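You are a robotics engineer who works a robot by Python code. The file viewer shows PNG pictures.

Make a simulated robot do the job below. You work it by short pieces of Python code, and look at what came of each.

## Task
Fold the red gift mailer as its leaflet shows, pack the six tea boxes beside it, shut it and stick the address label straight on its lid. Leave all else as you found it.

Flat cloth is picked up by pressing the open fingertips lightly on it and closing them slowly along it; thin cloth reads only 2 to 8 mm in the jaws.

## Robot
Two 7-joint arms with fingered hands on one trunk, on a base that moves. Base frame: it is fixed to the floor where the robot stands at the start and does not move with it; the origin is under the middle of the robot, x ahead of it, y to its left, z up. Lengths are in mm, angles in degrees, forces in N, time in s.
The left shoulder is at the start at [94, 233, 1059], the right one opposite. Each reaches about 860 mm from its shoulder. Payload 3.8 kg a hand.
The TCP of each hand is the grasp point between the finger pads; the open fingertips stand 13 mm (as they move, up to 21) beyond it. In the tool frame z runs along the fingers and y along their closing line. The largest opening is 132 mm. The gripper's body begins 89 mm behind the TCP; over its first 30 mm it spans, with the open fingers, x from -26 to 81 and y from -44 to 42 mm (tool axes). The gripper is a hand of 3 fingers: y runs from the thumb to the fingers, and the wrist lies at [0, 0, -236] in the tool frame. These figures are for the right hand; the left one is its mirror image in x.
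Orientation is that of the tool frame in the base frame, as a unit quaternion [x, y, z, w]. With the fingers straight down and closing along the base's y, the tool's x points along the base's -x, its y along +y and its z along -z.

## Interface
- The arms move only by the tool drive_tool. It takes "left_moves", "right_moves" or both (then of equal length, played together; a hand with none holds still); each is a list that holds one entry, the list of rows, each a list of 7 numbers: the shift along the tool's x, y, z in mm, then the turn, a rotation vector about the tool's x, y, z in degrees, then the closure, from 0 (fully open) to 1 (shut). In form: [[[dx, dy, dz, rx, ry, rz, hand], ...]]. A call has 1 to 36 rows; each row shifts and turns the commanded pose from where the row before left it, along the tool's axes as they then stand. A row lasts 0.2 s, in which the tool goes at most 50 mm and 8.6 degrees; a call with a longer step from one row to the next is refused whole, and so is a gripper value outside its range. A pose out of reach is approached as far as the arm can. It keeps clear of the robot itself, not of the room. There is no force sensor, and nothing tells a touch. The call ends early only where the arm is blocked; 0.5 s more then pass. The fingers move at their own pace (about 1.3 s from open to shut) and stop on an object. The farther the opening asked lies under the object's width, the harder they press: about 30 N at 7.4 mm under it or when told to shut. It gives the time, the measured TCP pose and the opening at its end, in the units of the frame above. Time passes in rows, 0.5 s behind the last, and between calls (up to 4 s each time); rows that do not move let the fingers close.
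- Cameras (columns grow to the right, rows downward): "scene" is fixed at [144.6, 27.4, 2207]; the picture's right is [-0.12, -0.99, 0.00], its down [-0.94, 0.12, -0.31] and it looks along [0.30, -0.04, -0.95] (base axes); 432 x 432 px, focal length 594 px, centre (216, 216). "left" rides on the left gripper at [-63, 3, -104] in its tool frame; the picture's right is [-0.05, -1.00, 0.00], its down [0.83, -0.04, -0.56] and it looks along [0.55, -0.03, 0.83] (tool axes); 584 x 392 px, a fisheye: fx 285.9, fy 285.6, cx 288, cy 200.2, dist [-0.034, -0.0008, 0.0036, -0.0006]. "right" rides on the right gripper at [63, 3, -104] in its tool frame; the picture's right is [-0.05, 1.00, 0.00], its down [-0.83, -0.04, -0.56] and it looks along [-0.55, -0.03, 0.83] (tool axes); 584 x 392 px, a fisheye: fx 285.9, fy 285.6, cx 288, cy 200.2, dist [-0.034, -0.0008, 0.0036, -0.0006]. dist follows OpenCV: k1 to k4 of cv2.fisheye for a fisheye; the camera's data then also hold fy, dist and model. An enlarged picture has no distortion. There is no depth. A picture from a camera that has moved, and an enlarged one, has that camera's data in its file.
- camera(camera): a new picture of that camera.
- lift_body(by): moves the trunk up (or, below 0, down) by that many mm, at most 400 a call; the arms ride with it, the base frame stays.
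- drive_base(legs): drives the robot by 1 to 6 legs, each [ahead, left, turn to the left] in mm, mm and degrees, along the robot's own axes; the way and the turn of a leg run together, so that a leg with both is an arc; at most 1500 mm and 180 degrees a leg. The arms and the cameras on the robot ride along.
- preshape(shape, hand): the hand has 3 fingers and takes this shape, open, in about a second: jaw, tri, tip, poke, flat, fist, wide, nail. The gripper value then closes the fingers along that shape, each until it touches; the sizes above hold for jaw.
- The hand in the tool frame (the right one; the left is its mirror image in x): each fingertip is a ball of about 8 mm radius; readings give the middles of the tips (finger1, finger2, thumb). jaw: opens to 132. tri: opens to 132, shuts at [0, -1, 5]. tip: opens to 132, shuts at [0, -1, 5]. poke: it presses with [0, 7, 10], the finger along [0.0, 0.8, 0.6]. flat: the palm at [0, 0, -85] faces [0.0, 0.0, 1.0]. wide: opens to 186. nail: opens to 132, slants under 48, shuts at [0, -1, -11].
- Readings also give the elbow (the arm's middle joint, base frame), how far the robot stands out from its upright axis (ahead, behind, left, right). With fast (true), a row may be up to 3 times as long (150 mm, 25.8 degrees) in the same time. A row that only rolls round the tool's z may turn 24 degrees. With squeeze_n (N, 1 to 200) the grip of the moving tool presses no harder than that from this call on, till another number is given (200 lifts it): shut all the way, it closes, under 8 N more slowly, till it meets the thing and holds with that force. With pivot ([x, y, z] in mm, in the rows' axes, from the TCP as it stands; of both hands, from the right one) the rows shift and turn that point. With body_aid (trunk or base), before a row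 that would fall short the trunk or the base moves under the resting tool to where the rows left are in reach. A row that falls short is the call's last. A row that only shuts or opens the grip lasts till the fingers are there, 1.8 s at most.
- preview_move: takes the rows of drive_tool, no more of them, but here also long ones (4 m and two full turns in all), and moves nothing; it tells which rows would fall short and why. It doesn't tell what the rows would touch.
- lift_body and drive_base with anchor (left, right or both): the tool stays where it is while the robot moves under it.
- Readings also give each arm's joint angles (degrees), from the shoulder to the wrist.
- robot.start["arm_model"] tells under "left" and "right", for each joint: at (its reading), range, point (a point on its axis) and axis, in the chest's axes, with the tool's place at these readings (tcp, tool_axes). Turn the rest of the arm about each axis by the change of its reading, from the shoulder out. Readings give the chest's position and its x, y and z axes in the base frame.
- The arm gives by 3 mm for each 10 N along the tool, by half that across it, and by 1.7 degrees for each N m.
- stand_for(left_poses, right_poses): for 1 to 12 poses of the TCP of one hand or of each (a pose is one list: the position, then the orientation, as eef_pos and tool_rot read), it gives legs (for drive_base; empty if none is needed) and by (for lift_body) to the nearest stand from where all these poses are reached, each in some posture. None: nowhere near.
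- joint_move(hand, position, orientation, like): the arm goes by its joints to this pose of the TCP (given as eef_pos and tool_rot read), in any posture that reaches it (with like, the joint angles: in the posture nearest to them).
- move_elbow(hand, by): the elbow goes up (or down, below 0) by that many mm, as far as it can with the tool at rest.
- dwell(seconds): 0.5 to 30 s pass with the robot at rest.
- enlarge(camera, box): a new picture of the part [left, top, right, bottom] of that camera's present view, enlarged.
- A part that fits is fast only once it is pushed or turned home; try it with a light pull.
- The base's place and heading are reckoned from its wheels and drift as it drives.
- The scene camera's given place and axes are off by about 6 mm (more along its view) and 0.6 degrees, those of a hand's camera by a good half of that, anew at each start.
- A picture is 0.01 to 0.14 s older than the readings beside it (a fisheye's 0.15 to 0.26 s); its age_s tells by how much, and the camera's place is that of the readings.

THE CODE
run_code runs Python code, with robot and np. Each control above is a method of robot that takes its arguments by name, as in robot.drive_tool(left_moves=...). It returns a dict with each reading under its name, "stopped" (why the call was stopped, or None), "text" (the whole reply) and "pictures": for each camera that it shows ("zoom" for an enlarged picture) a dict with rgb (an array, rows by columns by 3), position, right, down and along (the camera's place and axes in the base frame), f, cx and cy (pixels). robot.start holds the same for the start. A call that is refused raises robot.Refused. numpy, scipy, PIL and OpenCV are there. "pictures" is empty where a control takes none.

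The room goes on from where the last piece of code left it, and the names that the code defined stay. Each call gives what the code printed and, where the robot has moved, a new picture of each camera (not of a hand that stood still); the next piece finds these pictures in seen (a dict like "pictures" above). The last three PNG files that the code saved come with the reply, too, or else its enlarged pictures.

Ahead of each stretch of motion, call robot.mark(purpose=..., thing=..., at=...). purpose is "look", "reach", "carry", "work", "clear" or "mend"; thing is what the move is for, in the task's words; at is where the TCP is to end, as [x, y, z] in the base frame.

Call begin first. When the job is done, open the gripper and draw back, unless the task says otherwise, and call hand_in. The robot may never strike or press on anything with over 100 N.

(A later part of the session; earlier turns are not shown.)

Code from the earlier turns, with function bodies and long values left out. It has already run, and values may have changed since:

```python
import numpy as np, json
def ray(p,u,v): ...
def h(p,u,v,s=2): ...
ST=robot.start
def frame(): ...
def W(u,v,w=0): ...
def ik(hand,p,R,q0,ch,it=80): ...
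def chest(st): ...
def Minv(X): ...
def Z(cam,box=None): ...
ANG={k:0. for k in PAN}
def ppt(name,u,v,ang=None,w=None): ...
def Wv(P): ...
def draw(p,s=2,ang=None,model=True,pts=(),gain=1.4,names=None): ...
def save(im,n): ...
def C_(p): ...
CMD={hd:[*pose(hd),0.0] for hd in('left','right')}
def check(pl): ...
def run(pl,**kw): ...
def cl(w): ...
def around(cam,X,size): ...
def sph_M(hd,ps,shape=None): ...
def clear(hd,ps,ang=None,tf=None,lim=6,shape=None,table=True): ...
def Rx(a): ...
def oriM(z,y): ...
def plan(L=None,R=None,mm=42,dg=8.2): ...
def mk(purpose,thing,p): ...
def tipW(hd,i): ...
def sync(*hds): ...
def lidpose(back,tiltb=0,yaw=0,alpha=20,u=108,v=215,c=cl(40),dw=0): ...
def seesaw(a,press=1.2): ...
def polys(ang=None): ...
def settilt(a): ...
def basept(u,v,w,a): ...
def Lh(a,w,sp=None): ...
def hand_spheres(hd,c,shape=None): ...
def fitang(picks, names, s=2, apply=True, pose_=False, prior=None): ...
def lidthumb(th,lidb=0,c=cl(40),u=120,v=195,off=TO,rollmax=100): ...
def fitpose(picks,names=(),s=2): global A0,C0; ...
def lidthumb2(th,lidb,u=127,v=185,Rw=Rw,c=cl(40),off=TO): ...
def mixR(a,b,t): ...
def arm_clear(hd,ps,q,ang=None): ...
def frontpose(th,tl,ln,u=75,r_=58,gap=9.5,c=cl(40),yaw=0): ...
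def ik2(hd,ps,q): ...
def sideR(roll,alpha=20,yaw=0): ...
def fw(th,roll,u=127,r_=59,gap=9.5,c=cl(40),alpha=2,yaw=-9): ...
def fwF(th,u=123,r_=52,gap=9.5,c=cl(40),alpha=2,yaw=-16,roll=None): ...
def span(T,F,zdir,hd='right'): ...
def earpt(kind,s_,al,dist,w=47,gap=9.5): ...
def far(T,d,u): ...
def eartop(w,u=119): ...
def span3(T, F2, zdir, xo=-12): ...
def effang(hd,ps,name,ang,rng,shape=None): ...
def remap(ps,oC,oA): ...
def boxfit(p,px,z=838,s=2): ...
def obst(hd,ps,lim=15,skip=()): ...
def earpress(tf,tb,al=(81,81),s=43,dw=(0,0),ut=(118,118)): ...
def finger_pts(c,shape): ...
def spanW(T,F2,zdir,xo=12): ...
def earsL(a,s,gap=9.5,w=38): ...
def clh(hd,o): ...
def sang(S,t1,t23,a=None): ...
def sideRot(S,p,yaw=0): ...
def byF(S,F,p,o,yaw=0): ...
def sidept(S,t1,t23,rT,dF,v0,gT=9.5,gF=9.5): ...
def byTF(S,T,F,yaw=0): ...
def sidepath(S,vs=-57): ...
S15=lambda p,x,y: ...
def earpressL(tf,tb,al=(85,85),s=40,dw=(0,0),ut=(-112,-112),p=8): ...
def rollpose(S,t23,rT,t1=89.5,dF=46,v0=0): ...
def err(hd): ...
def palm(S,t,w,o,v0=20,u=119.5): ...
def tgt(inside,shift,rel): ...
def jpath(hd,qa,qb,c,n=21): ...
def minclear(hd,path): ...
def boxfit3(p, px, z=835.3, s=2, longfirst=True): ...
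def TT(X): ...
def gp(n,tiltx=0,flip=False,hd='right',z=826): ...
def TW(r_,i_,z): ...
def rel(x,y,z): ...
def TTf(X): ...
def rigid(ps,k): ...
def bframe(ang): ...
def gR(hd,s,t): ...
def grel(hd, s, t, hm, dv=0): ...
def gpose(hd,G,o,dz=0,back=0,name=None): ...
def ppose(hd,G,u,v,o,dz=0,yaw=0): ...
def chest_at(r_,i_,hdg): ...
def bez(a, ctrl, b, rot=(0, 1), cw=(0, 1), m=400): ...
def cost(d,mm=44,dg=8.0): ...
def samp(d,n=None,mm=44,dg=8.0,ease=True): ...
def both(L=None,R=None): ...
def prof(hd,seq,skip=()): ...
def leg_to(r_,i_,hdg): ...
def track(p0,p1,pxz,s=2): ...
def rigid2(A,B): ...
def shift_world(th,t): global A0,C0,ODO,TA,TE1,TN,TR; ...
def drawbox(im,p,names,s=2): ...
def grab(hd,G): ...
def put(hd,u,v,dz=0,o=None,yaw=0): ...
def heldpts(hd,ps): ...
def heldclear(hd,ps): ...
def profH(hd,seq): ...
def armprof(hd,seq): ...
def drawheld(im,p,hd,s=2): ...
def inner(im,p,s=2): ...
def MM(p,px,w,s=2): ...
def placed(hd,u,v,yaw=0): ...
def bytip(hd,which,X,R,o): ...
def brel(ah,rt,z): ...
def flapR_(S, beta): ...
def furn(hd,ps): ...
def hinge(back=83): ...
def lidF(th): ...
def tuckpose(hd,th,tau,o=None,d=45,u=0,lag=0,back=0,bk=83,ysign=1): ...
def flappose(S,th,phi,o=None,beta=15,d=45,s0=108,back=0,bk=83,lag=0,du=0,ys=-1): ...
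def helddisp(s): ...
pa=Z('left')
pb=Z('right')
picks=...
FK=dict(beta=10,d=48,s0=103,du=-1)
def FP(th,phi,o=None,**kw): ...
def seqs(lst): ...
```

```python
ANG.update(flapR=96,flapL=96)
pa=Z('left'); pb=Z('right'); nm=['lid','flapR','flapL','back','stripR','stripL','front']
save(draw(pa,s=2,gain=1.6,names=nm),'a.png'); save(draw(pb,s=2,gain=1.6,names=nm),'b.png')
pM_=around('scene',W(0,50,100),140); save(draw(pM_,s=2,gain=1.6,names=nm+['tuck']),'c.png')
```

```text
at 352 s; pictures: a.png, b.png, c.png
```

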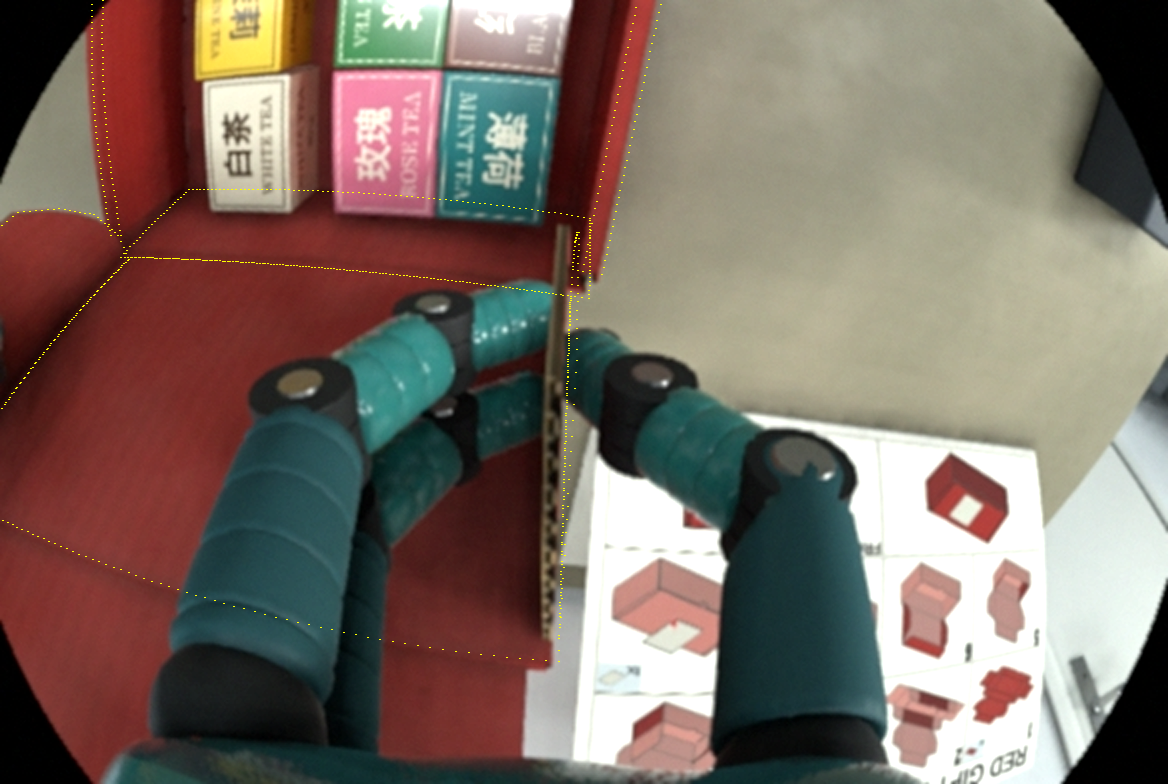

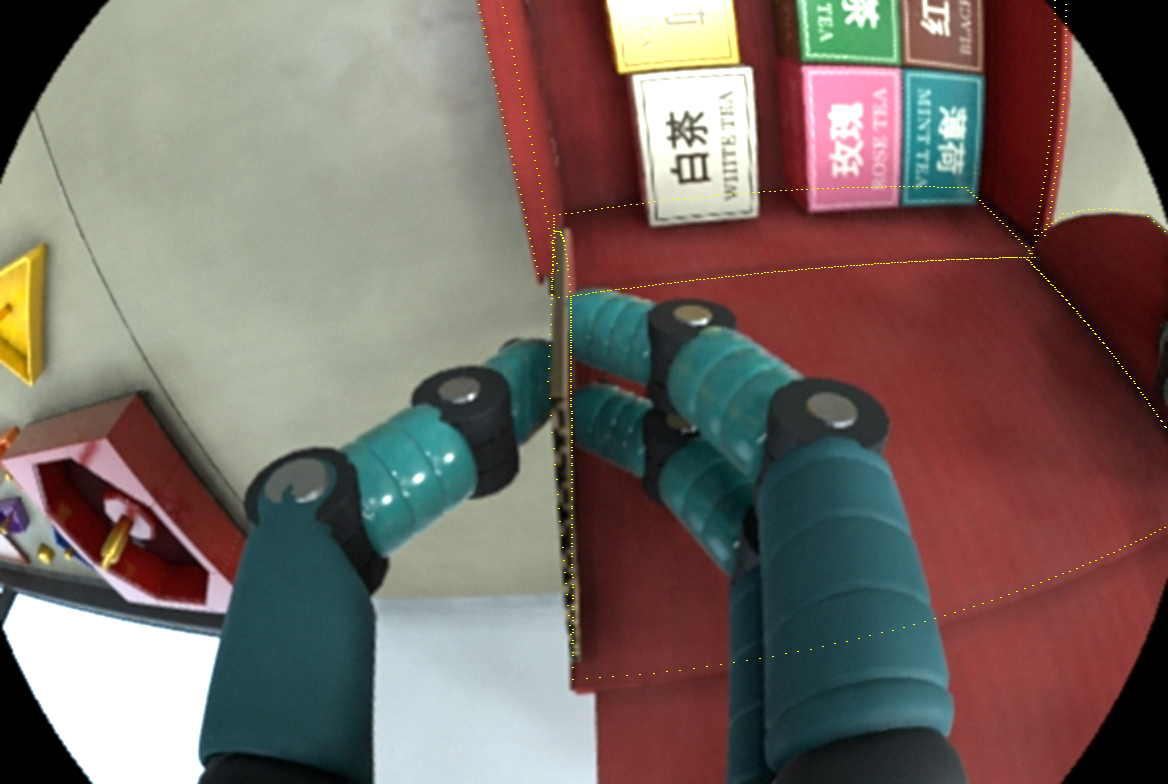

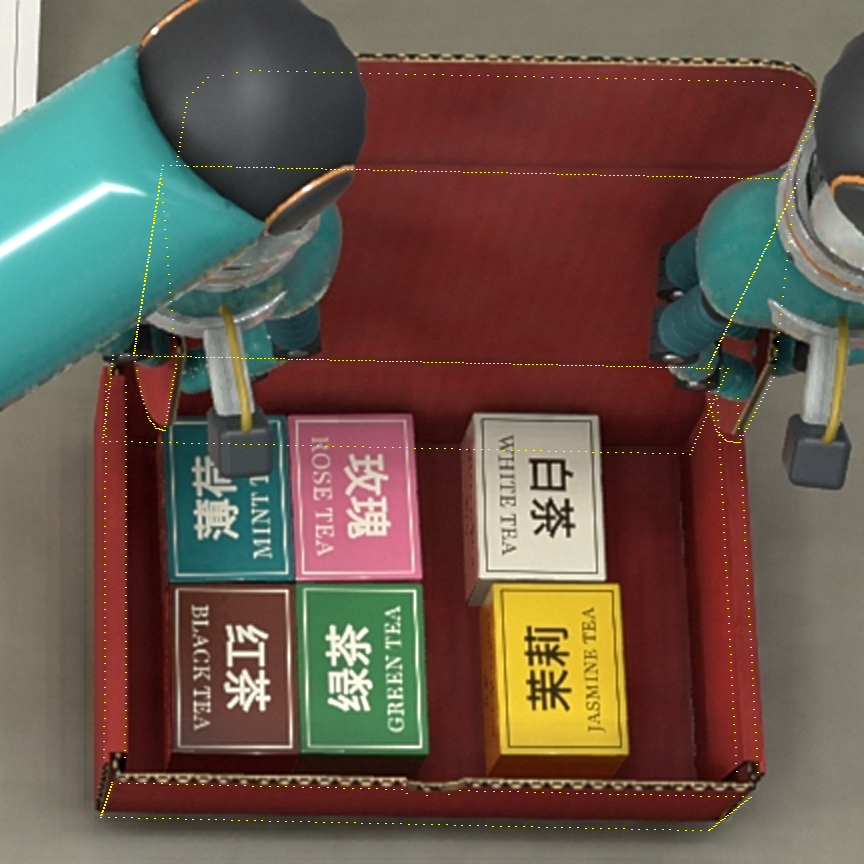

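```python
def FPd(th,phi,o=None,dz=0,**kw): return {hd:(p[0]+[0,0,dz],p[1],p[2]) for hd,p in FP(th,phi,o,**kw).items()}
mk('work','lid of the mailer, flaps into the side walls',FP(46,96)['right'][0])
full=seqs([FPd(t,96,dz=-1) for t in(90,83,76,69,62,55,49,46)]); check(full)
r=run({k:v[:5] for k,v in full.items()},squeeze_n=30)
```

```text
left 8 rows; ik err 0.0 margin 2 q [125.  65. -93. 142.  40. -91.  27.] elbow [-387. -177.  343.]
right 8 rows; ik err 0.0 margin 5 q [130.  58. -96. 139.  43. -92.  32.] elbow [ 380. -160.  356.]
every row is in reach
left fingertips at the last pose, as now bent (base frame): [[557.0, -135.0, 905.0], [570.0, -135.0, 924.0], [563.0, -122.0, 914.0]]
right fingertips at the last pose, as now bent (base frame): [[529.0, -327.0, 905.0], [543.0, -332.0, 924.0], [532.0, -342.0, 914.0]]
t 353.3
left M [-107.3   -4.1  147.7] err [-0.4  0.   3.1] rot [-0.1 -0.1  0.4] w 0.0 q [133.  68. -87. 129.  69. -82.  10.]
   tips [[-99.5, -9.5, 136.3], [-102.5, 8.8, 153.1], [-113.3, -2.4, 145.1]] tool [[-12.1, 6.6, 5.5], [12.9, 6.3, 3.5], [0.4, -5.9, 3.2]]
right M [104.   -5.7 145.7] err [-3.  -1.7  1.1] rot [-0.2  0.5 -0.1] w 0.1 q [ 148.   61. -104.  126.   73.  -72.   17.]
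   tips [[95.1, -10.6, 134.6], [97.9, 8.1, 149.3], [110.0, -3.9, 141.9]] tool [[11.6, 7.7, 5.7], [-12.4, 7.5, 5.6], [0.2, -6.1, 4.2]]
at 353 s; pictures: scene, right, left
```

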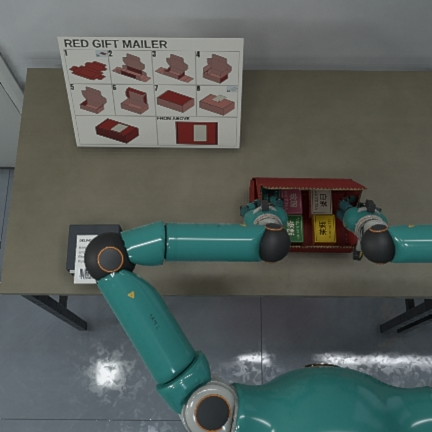

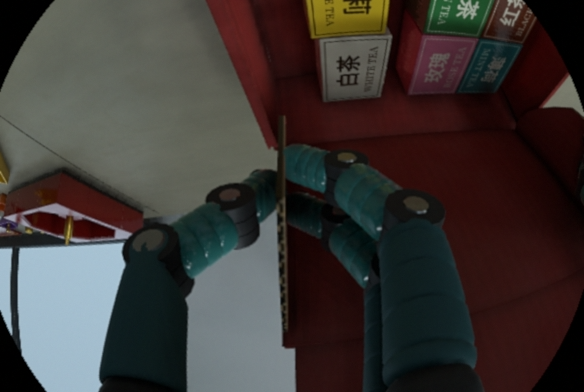

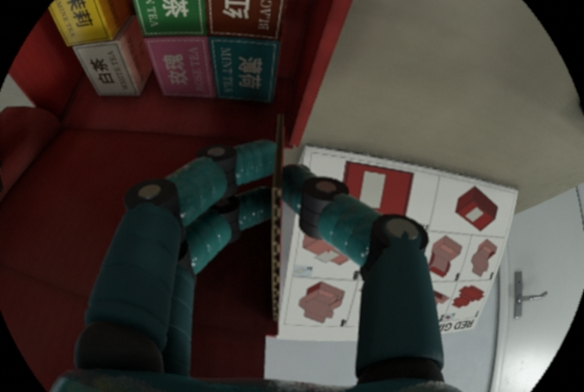

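```python
sync('left','right')
r=run(seqs([FPd(56,95,dz=0),FPd(50,93.5,dz=0),FPd(46,93,dz=0)]),squeeze_n=30)
```

```text
t 354.5
left M [-108.2  -21.2  115.5] err [ 1.3 -0.8 -1.6] rot [-0.1 -0.1 -0.3] w 0.0 q [128.  66. -95. 143.  41. -89.  25.]
   tips [[-101.0, -23.6, 102.8], [-102.6, -10.5, 124.1], [-114.1, -18.5, 113.7]] tool [[-12.1, 6.6, 5.5], [12.9, 6.3, 3.5], [0.4, -5.9, 3.2]]
right M [109.9 -18.5 116.7] err [ 0.5  1.9 -0.4] rot [-0.  -0.1  0.3] w 0.1 q [ 144.   57. -111.  139.   45.  -82.   36.]
   tips [[101.7, -20.5, 104.2], [103.1, -6.5, 123.7], [116.0, -15.4, 113.9]] tool [[11.6, 7.7, 5.7], [-12.4, 7.5, 5.6], [0.2, -6.1, 4.2]]
at 354 s; pictures: scene, right, left
```

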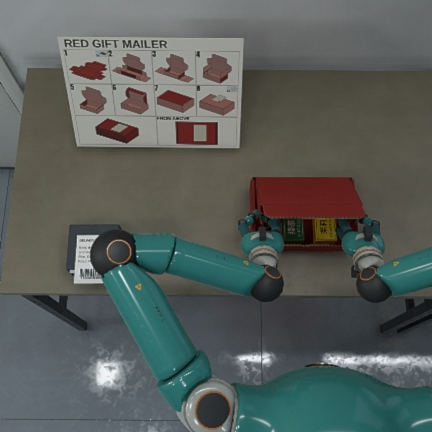

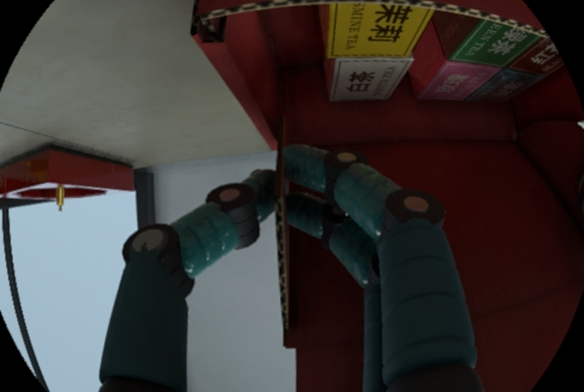

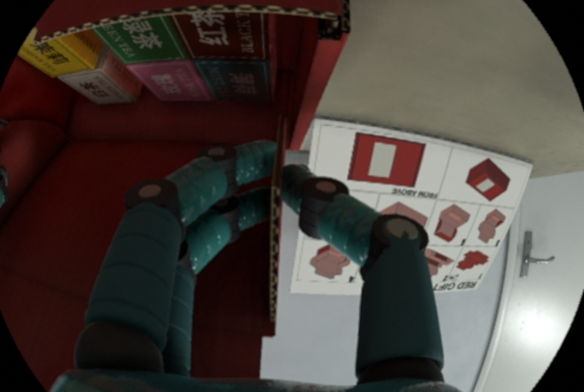

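```python
ANG.update(flapR=93,flapL=93,lid=97-46)
pa=Z('left'); pb=Z('right'); nm=['lid','flapR','flapL','back','stripR','stripL','front']
save(draw(pa,s=2,gain=2.0,names=nm),'a.png'); save(draw(pb,s=2,gain=2.0,names=nm),'b.png')
pM_=around('scene',W(0,10,100),140); save(draw(pM_,s=2,gain=1.6,names=nm+['tuck']),'c.png')
```

```text
at 354 s; pictures: a.png, b.png, c.png
```

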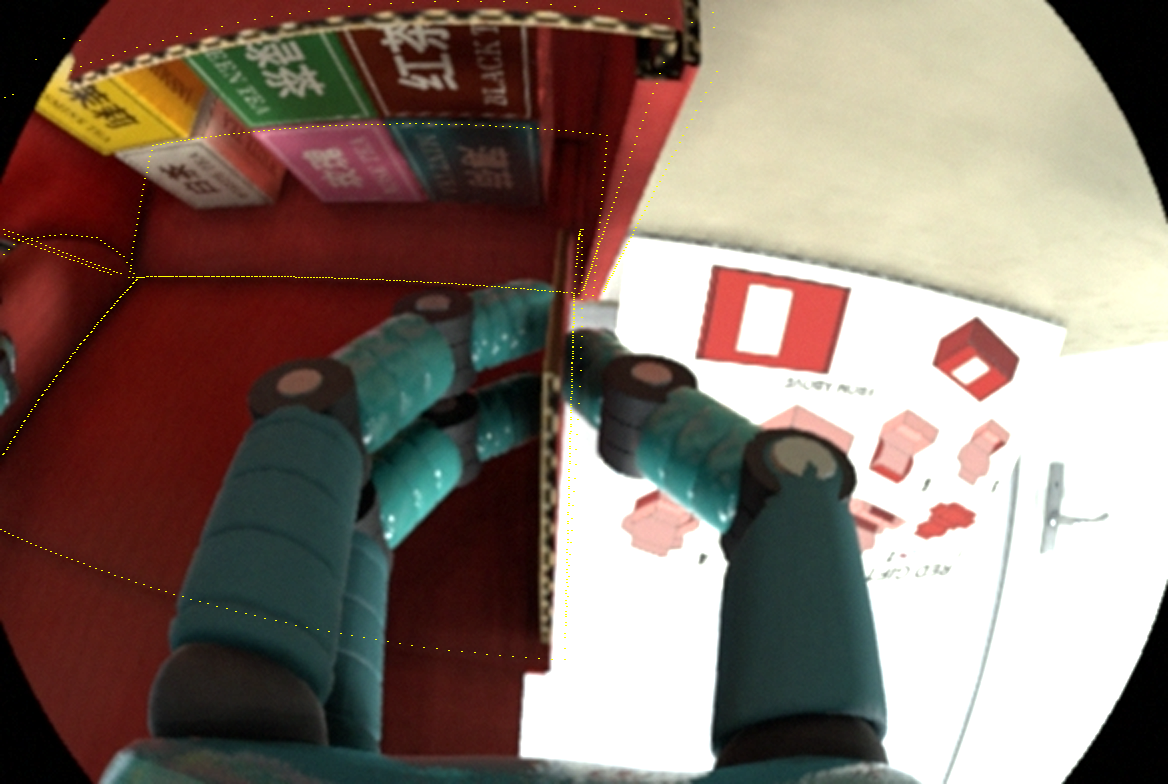

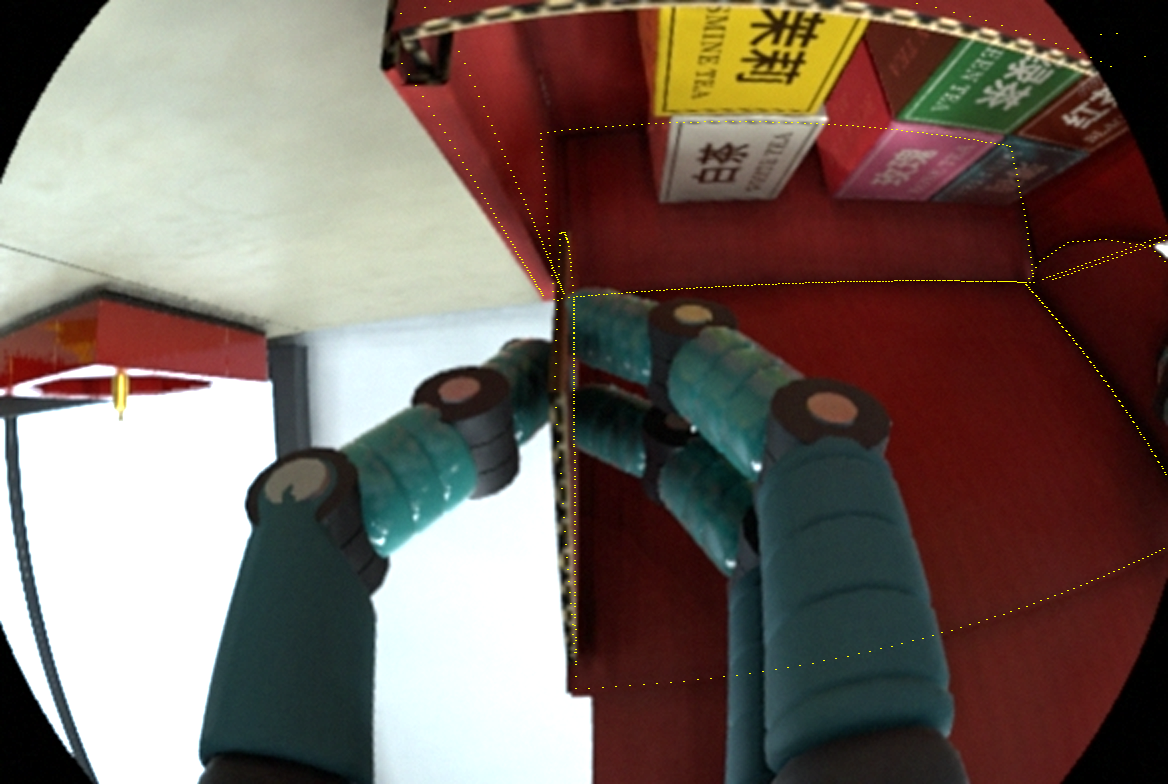

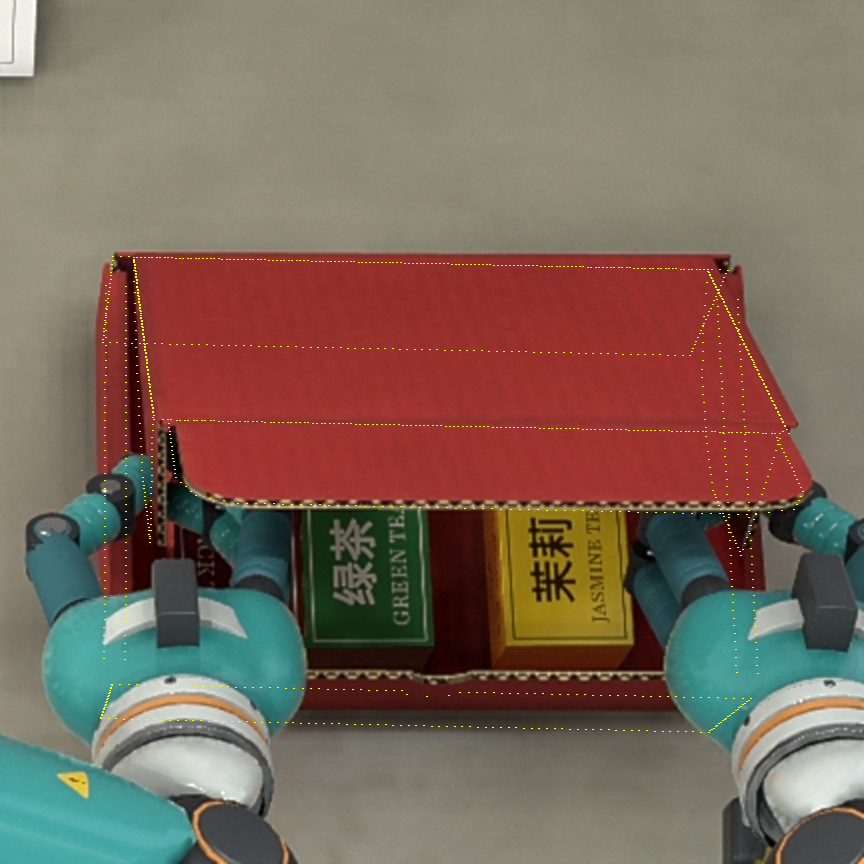

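```python
mk('clear','side flaps of the mailer lid',CMD['right'][0])
r=run(plan(L=[(None,None,clh('left',30))],R=[(None,None,clh('right',30))]),squeeze_n=30)
```

```text
t 355.8
left M [-107.2  -19.8  114.1] err [ 2.3  0.6 -3. ] rot [-0.2  0.3 -0.2] w 30.3 q [128.  66. -95. 142.  41. -89.  25.]
   tips [[-83.6, -21.4, 102.5], [-85.4, -7.9, 121.2], [-131.0, -17.6, 110.8]] tool [[-11.4, 23.1, 5.3], [11.7, 22.4, 5.2], [-0.3, -23.8, 4.0]]
right M [109.8 -18.3 117. ] err [ 0.3  2.  -0.1] rot [-0.  -0.2  0.2] w 29.8 q [ 144.   57. -110.  139.   45.  -82.   36.]
   tips [[86.3, -20.6, 105.3], [87.6, -6.5, 124.4], [133.7, -16.4, 113.8]] tool [[11.9, 23.0, 4.9], [-11.9, 22.8, 5.0], [0.3, -23.9, 3.6]]
at 356 s; pictures: scene, right, left
```

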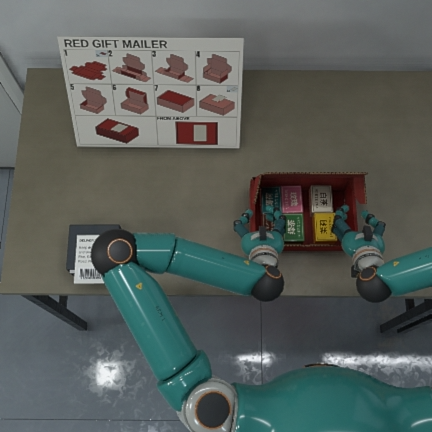

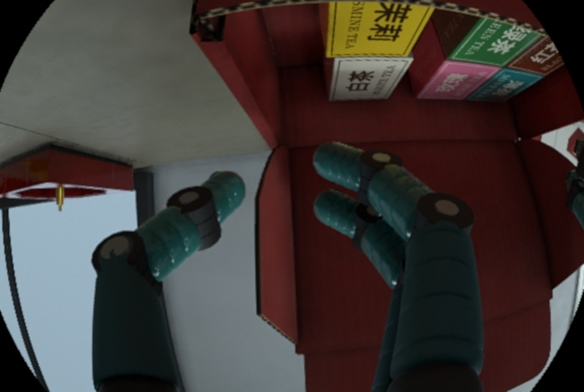

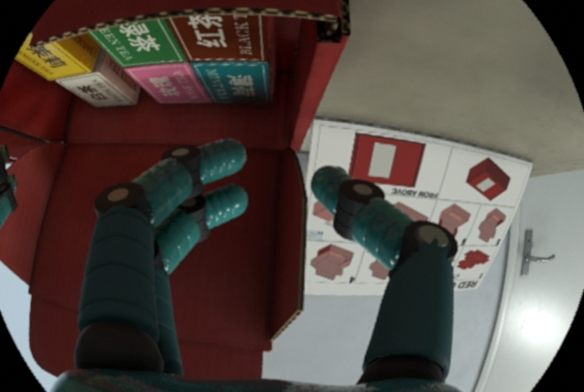

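```python
pa=Z('left'); pb=Z('right')
save(draw(pa,s=2,gain=2.0,model=False),'a.png'); save(draw(pb,s=2,gain=2.0,model=False),'b.png')
pM_=around('scene',W(0,10,100),140); save(draw(pM_,s=2,gain=1.6,model=False),'c.png')
```

```text
at 356 s; pictures: a.png, b.png, c.png
```

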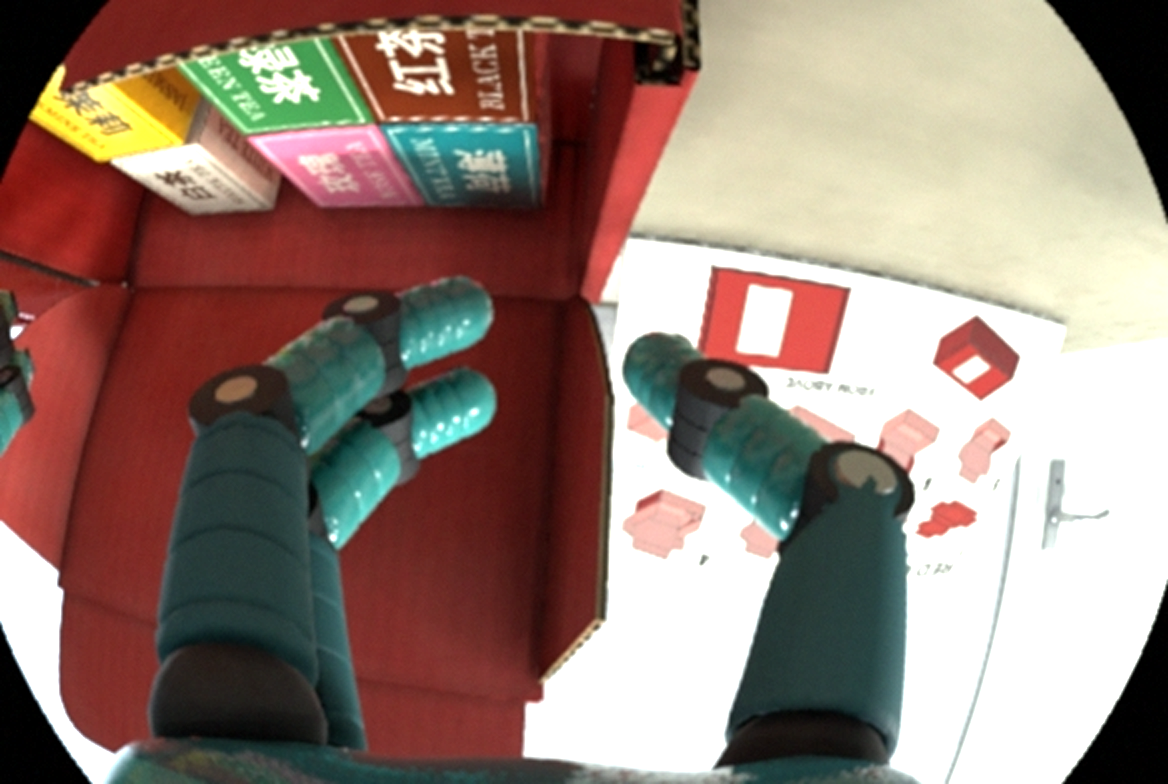

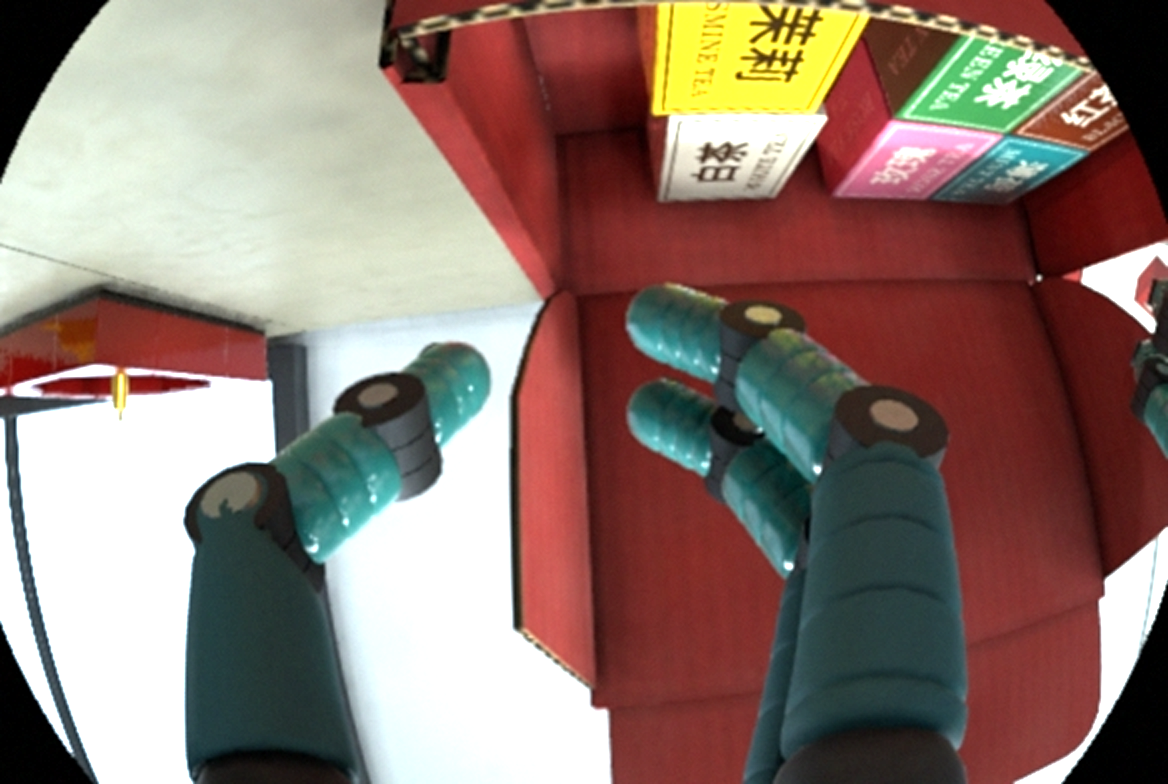

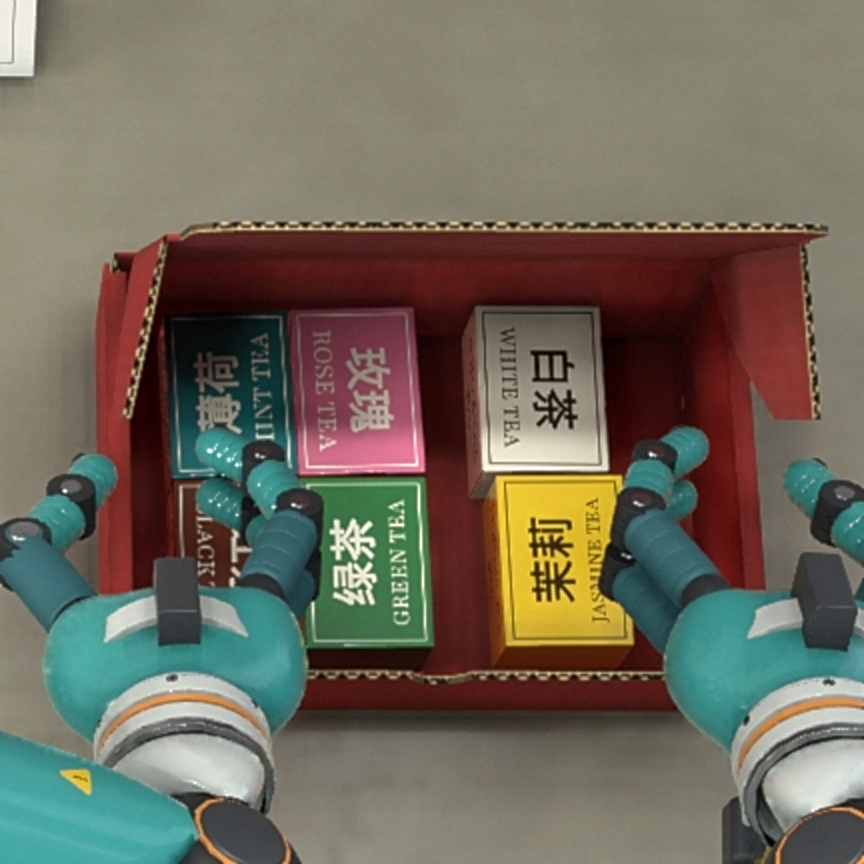

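```python
picks=[(pM_,(128,418),'flapL',(-177,277)),(pM_,(165,240),'flapL',(-113,300)),(pM_,(817,418),'flapR',(177,277)),(pM_,(803,243),'flapR',(113,300)),(pM_,(215,227),'tuck',(-88,374)),(pM_,(790,230),'tuck',(88,374)),
 (pM_,(113,254),'back',(-121,153)),(pM_,(445,684),'front',(0,-142)),(pM_,(415,676),'front',(-11,-153)),(pM_,(476,677),'front',(11,-153)),
 (pa,(605,622),'flapL',(-177,277)),(pa,(610,398),'flapL',(-177,221)),(pa,(542,700),'lid',(-113,307)),(pa,(60,586),'lid',(113,307)),(pa,(126,285),'lid',(113,153)),(pa,(582,298),'lid',(-113,153)),(pa,(676,40),'front',(-121,-153)),
 (pb,(517,628),'flapR',(177,277)),(pb,(515,398),'flapR',(177,221)),(pb,(594,706),'lid',(113,307)),(pb,(1104,596),'lid',(-113,307)),(pb,(1036,279),'lid',(-113,153)),(pb,(575,294),'lid',(113,153)),(pb,(398,40),'front',(121,-153))]
ANG.update(lid=20,flapR=75,flapL=75)
fitpose(picks,['lid','back','flapR','flapL','tuck','front'])
nm=['lid','flapR','flapL','back','stripR','stripL','front','tuck']
save(draw(pM_,s=2,gain=1.6,names=nm),'c.png'); save(draw(pb,s=2,gain=2.0,names=nm),'b.png')
```

```text
{'lid': np.float64(19.8), 'back': np.float64(88.3), 'flapR': np.float64(80.0), 'flapL': np.float64(81.0), 'tuck': np.float64(0.3), 'front': np.float64(86.8)} [1.6 3.7 1.2] res [ 1.6  1.5  2.2  1.  12.7  2.9  5.8  4.   2.1  3.1  0.7  1.1  2.   1.7
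  5.4  3.1  1.4  0.4  2.1  1.4  1.9  3.7  1.4  1.5]
C0 [ 568.4 -237.4] A0 -6.96 edge [-186.  -187.7 -189.3]
at 356 s; pictures: c.png, b.png
```

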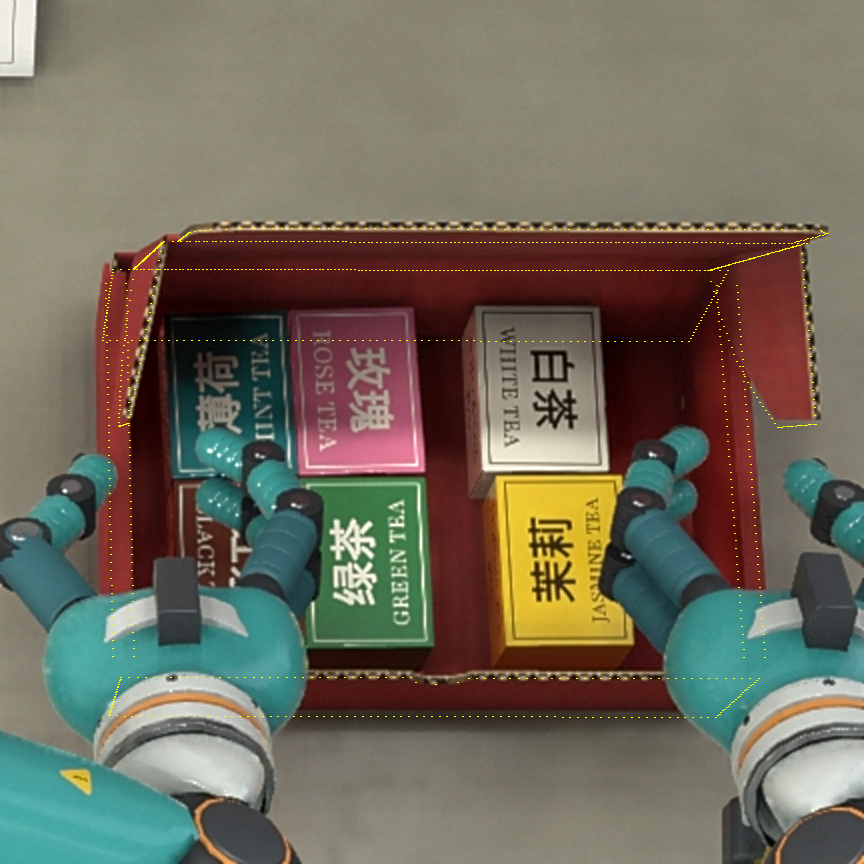

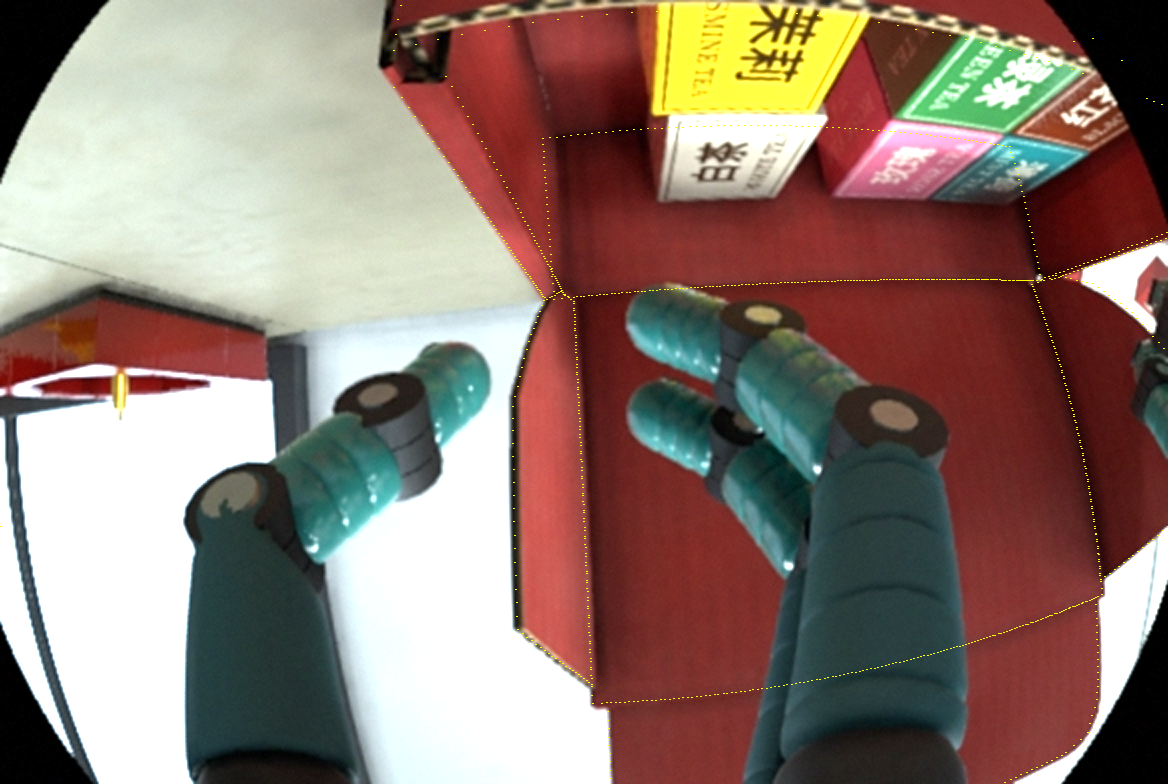

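```python
za=around('left',W(-118,62,80),60); zb=around('right',W(118,62,80),60)
save(draw(za,s=2,gain=2.2,model=False),'a.png'); save(draw(zb,s=2,gain=2.2,model=False),'b.png')
zc=around('left',W(118,62,80),60); zd=around('right',W(-118,62,80),60)
save(np.concatenate([draw(zc,s=1,gain=2.5,model=False),draw(zd,s=1,gain=2.5,model=False)],1),'c.png')
```

```text
at 356 s; pictures: a.png, b.png, c.png
```

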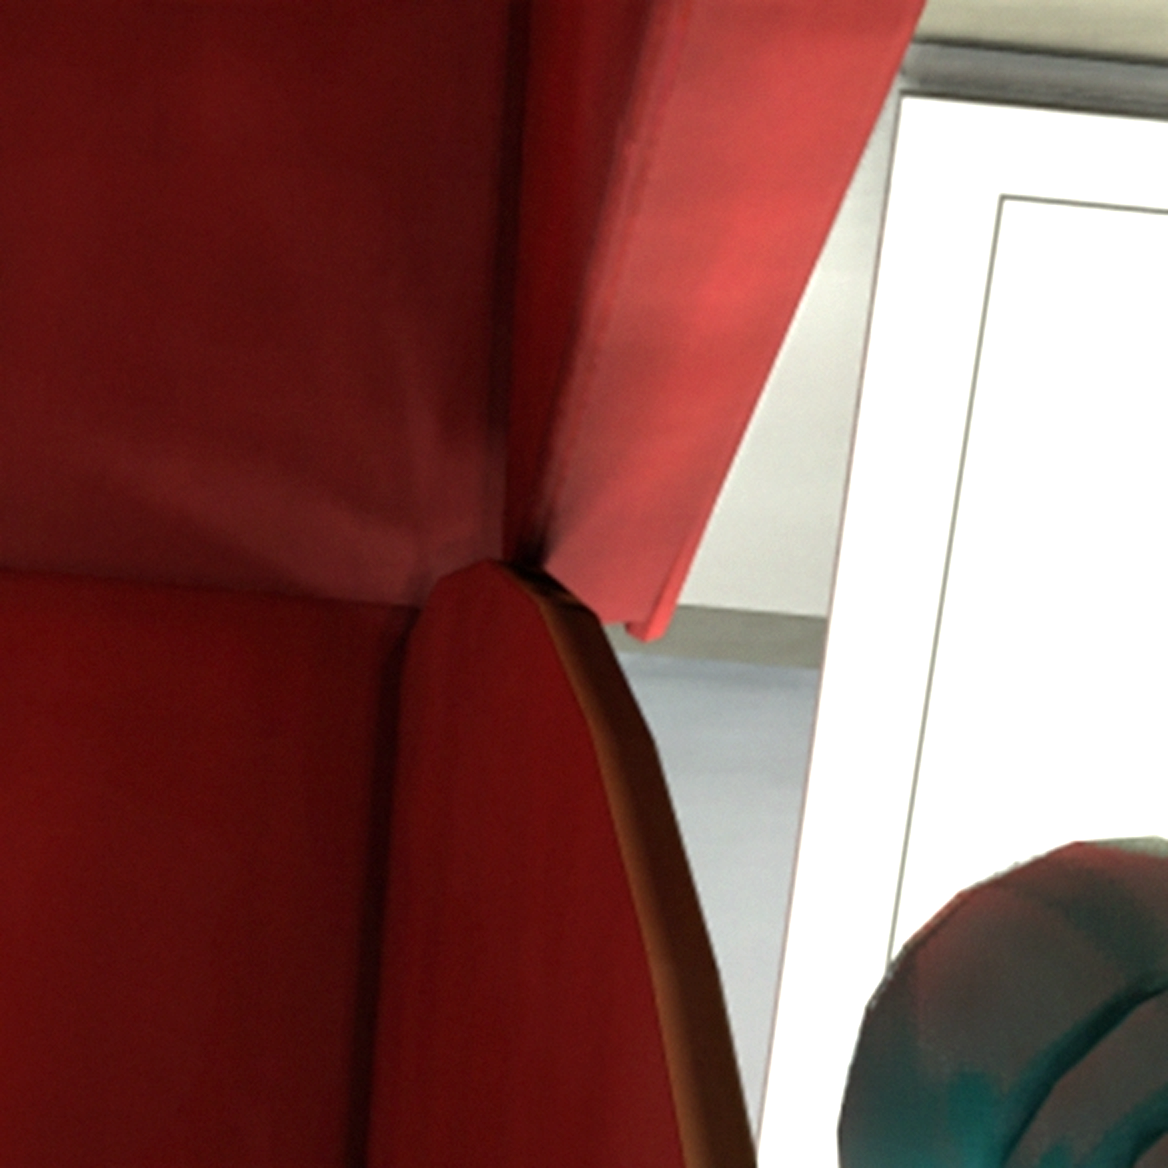

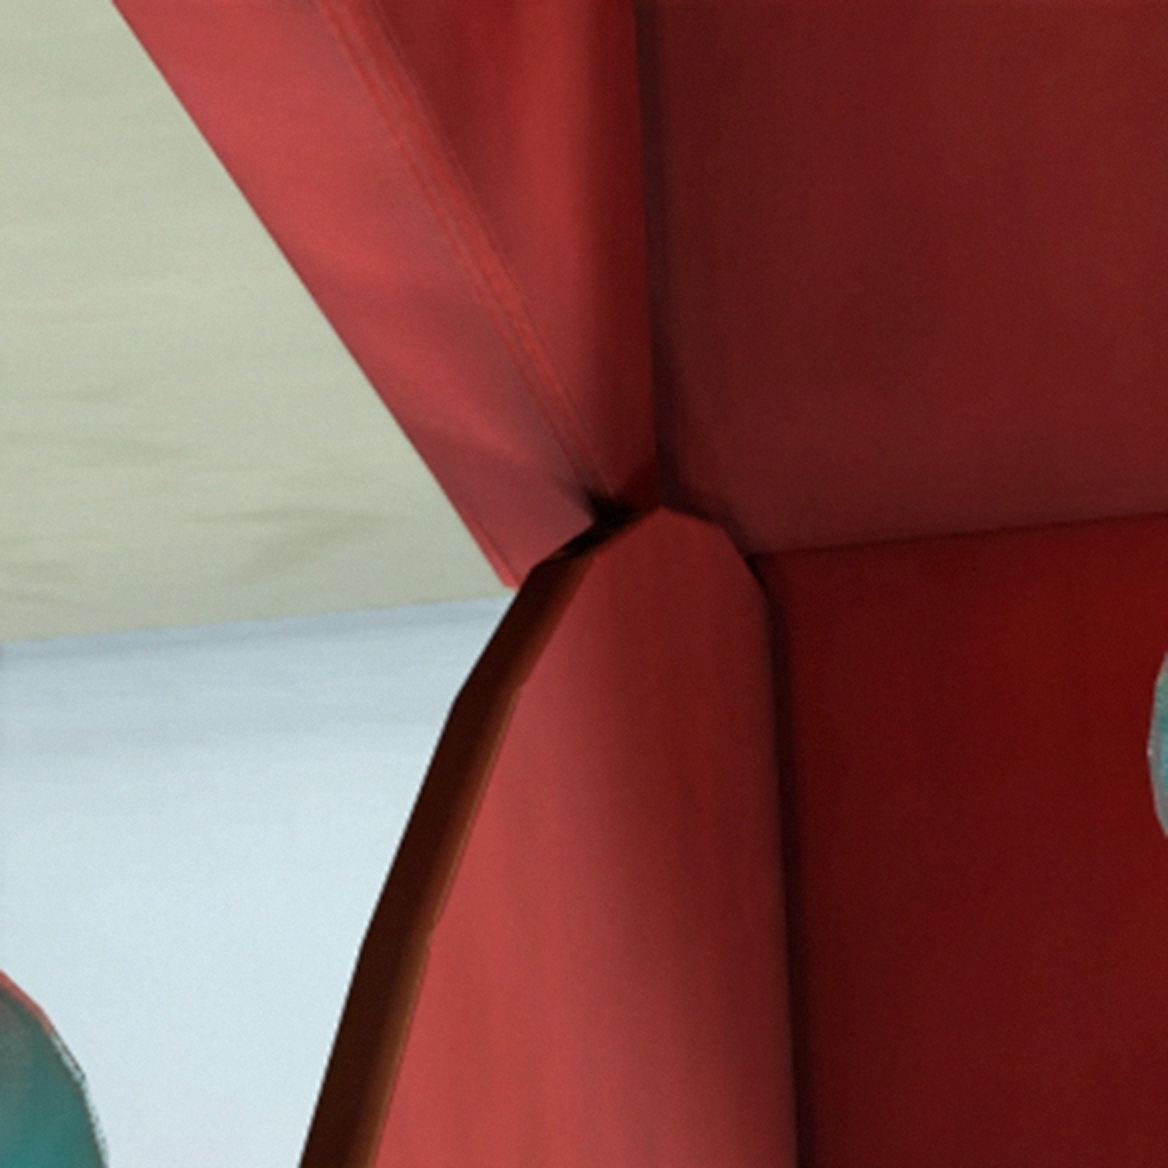

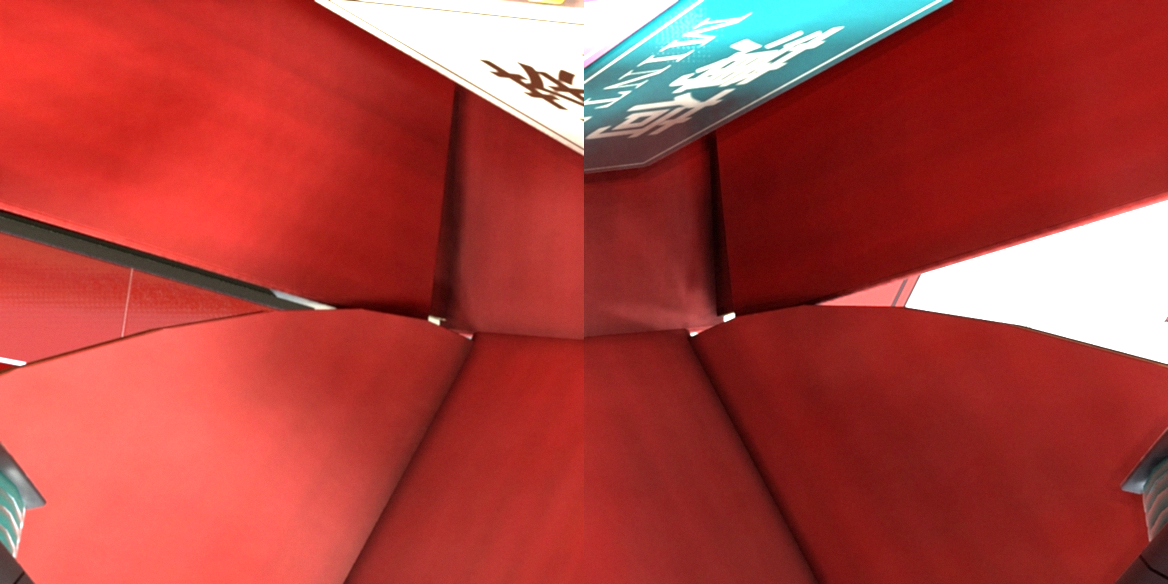

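```python
BK=ANG['back']; TH=180-ANG['back']-ANG['lid']; print(BK,TH)
def tuckp(th,tau,o=None,d=45,u=-70,lag=0,back=0,yaw=22,bk=None):
    n,s=lidF(th); t=lambda a: s*np.cos(np.radians(a))+n*np.sin(np.radians(a))
    P=hinge(BK if bk is None else bk)+s*154+t(tau)*d+[u,0,0]
    z=-t(tau)*np.cos(np.radians(yaw))-np.array([1.,0,0])*np.sin(np.radians(yaw)); R=oriM(z,t(tau+90))
    R=R@Rx(-lag)
    return (Wv(P-R[:,2]*(4+back)),frame()@R,1.0 if o is None else cl(o))
print((frame().T@tuckp(72,88,lag=18)[1]).round(2))
def stop(v=107.5,u=-86,w=52): return (W(u,v,w),frame()@gR('left',-50,0),clh('left',6))
print(clear('left',stop(),lim=10))
sync('left','right')
a=CMD['left']; s0_=stop(122,-100,58); s1_=stop()
dL=bez(a,[W(-120,-75,130),W(-250,-70,140),W(-240,135,100)],s0_,rot=(0.1,0.75),cw=(0.3,0.7))+bez(s0_,[W(-86,118,52)],s1_,m=60)
a=CMD['right']; pre=tuckp(TH,0,40,back=55,lag=-8); gr=tuckp(TH,0,34,lag=-8)
dR=bez(a,[W(75,-62,125),W(-20,-75,190),W(-55,-50,350)],pre,rot=(0.1,0.85))+bez(pre,[],gr,m=40)
L=samp(dL); R_=samp(dR); R_=[tuple(a)]*2+R_; pl=both(L,R_); check(pl)
for hd in pl: print(prof(hd,pl[hd])); print(armprof(hd,pl[hd]))
print([furn('left',s)['leaf'][0] for s in L])
def handgap(pl):
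    o=[]
    for l,r_ in zip(pl['left'],pl['right']):
        A,ra,_=sph_M('left',l,None); B,rb,_=sph_M('right',r_,None); o.append(round((np.linalg.norm(A[:,None]-B[None],axis=2)-ra[:,None]-rb[None]).min()))
    return o
print(handgap(pl))
q_=ST['right_joint angles']
for s in R_+[tuckp(TH-2*t/88,t,lag=-8+26*t/88) for t in range(8,89,8)]:
    q_,e,m,pts=ik('right',s[0],s[1],q_,chest(ST),it=30); print(q_.round().astype(int).tolist(),round(e),round(np.linalg.norm(pts[5]-pts[1])),end=' | ')
```

```text
88.29473233702113 71.8739280354434
[[ 0.93  0.12 -0.36]
 [ 0.36 -0.01  0.93]
 [ 0.1  -0.99 -0.05]]
{'back/f1tip': 4.3, 'back/f1l0': 3.4, 'back/f1l1': 8.8, 'lid/f1l0': 3.4, 'lid/f1l1': 6.0}
left 18 rows; ik err 101.4 margin 0 q [ 87.  50. -36.  65. 109. -78. -64.] elbow [-376. -167.  159.]
right 18 rows; ik err 0.0 margin 3 q [ 133.   44.  -65.   92.   88.  -79. -102.] elbow [ 295. -151.  372.]
left hand would fall short: row 1, 2 (row 1: joint 4 at its end (1 is at the shoulder); short by 14.0 mm and 0.0 degrees; another posture of the arm reaches the last pose; with body_aid the robot looks for a place from which the rows are in reach)
left fingertips at the last pose, as now bent (base frame): [[671.0, -182.0, 867.0], [695.0, -184.0, 867.0], [687.0, -153.0, 832.0]]
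right fingertips at the last pose, as now bent (base frame): [[577.0, -177.0, 1048.0], [577.0, -155.0, 1057.0], [618.0, -174.0, 1073.0]]
[26, 20, 22, 26, 38, 45, 52, 55, 46, 33, 16, 18, 3, 3, 3, 3, 3, 3]
[164, 171, 187, 185, 180, 178, 181, 188, 194, 199, 173, 135, 117, 117, 117, 117, 117, 117]
[15, 15, 25, 35, 42, 47, 57, 60, 60, 56, 45, 36, 29, 24, 24, 32, 15, 15]
[167, 167, 179, 190, 194, 196, 196, 195, 194, 193, 192, 191, 192, 193, 195, 191, 158, 141]
[250, 258, 250, 235, 215, 193, 171, 149, 129, 111, 87, 77, 87]
[117, 148, 158, 164, 174, 182, 190, 195, 202, 210, 212, 193, 184, 190, 197, 195, 158, 138]
[137, 59, -103, 139, 44, -87, 32] 0 272 | [134, 59, -100, 139, 44, -88, 30] 0 272 | [135, 56, -97, 140, 47, -92, 32] 0 269 | [136, 55, -96, 140, 49, -91, 27] 0 267 | [137, 55, -93, 141, 50, -89, 18] 0 266 | [137, 56, -89, 140, 53, -86, 9] 0 269 | [137, 57, -85, 139, 56, -84, -1] 0 275 | [136, 58, -81, 137, 60, -82, -12] 0 284 | [135, 58, -78, 134, 64, -80, -23] 0 297 | [135, 58, -74, 131, 69, -78, -35] 0 313 | [135, 58, -71, 127, 74, -77, -46] 0 332 | [135, 57, -68, 122, 79, -77, -58] 0 353 | [135, 55, -65, 117, 84, -78, -70] 0 377 | [136, 53, -63, 110, 89, -80, -82] 0 403 | [137, 51, -62, 104, 93, -82, -94] 0 430 | [138, 47, -62, 94, 94, -84, -101] 0 466 | [135, 45, -64, 93, 90, -81, -102] 0 472 | [133, 44, -65, 92, 88, -79, -102] 0 474 | [133, 45, -65, 99, 82, -77, -98] 0 449 | [133, 47, -66, 105, 76, -76, -95] 0 424 | [132, 47, -68, 111, 68, -76, -91] 0 400 | [131, 47, -69, 116, 61, -77, -88] 0 378 | [131, 47, -71, 121, 53, -79, -84] 0 358 | [130, 46, -74, 125, 44, -81, -82] 0 340 | [130, 45, -77, 128, 36, -84, -80] 0 326 | [129, 44, -81, 130, 27, -87, -78] 0 315 | [127, 42, -85, 131, 18, -90, -77] 0 310 | [125, 40, -89, 132, 9, -94, -78] 0 308 | [122, 38, -91, 131,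 -1, -96, -81] 0 312 |
at 356 s; pictures: scene
```

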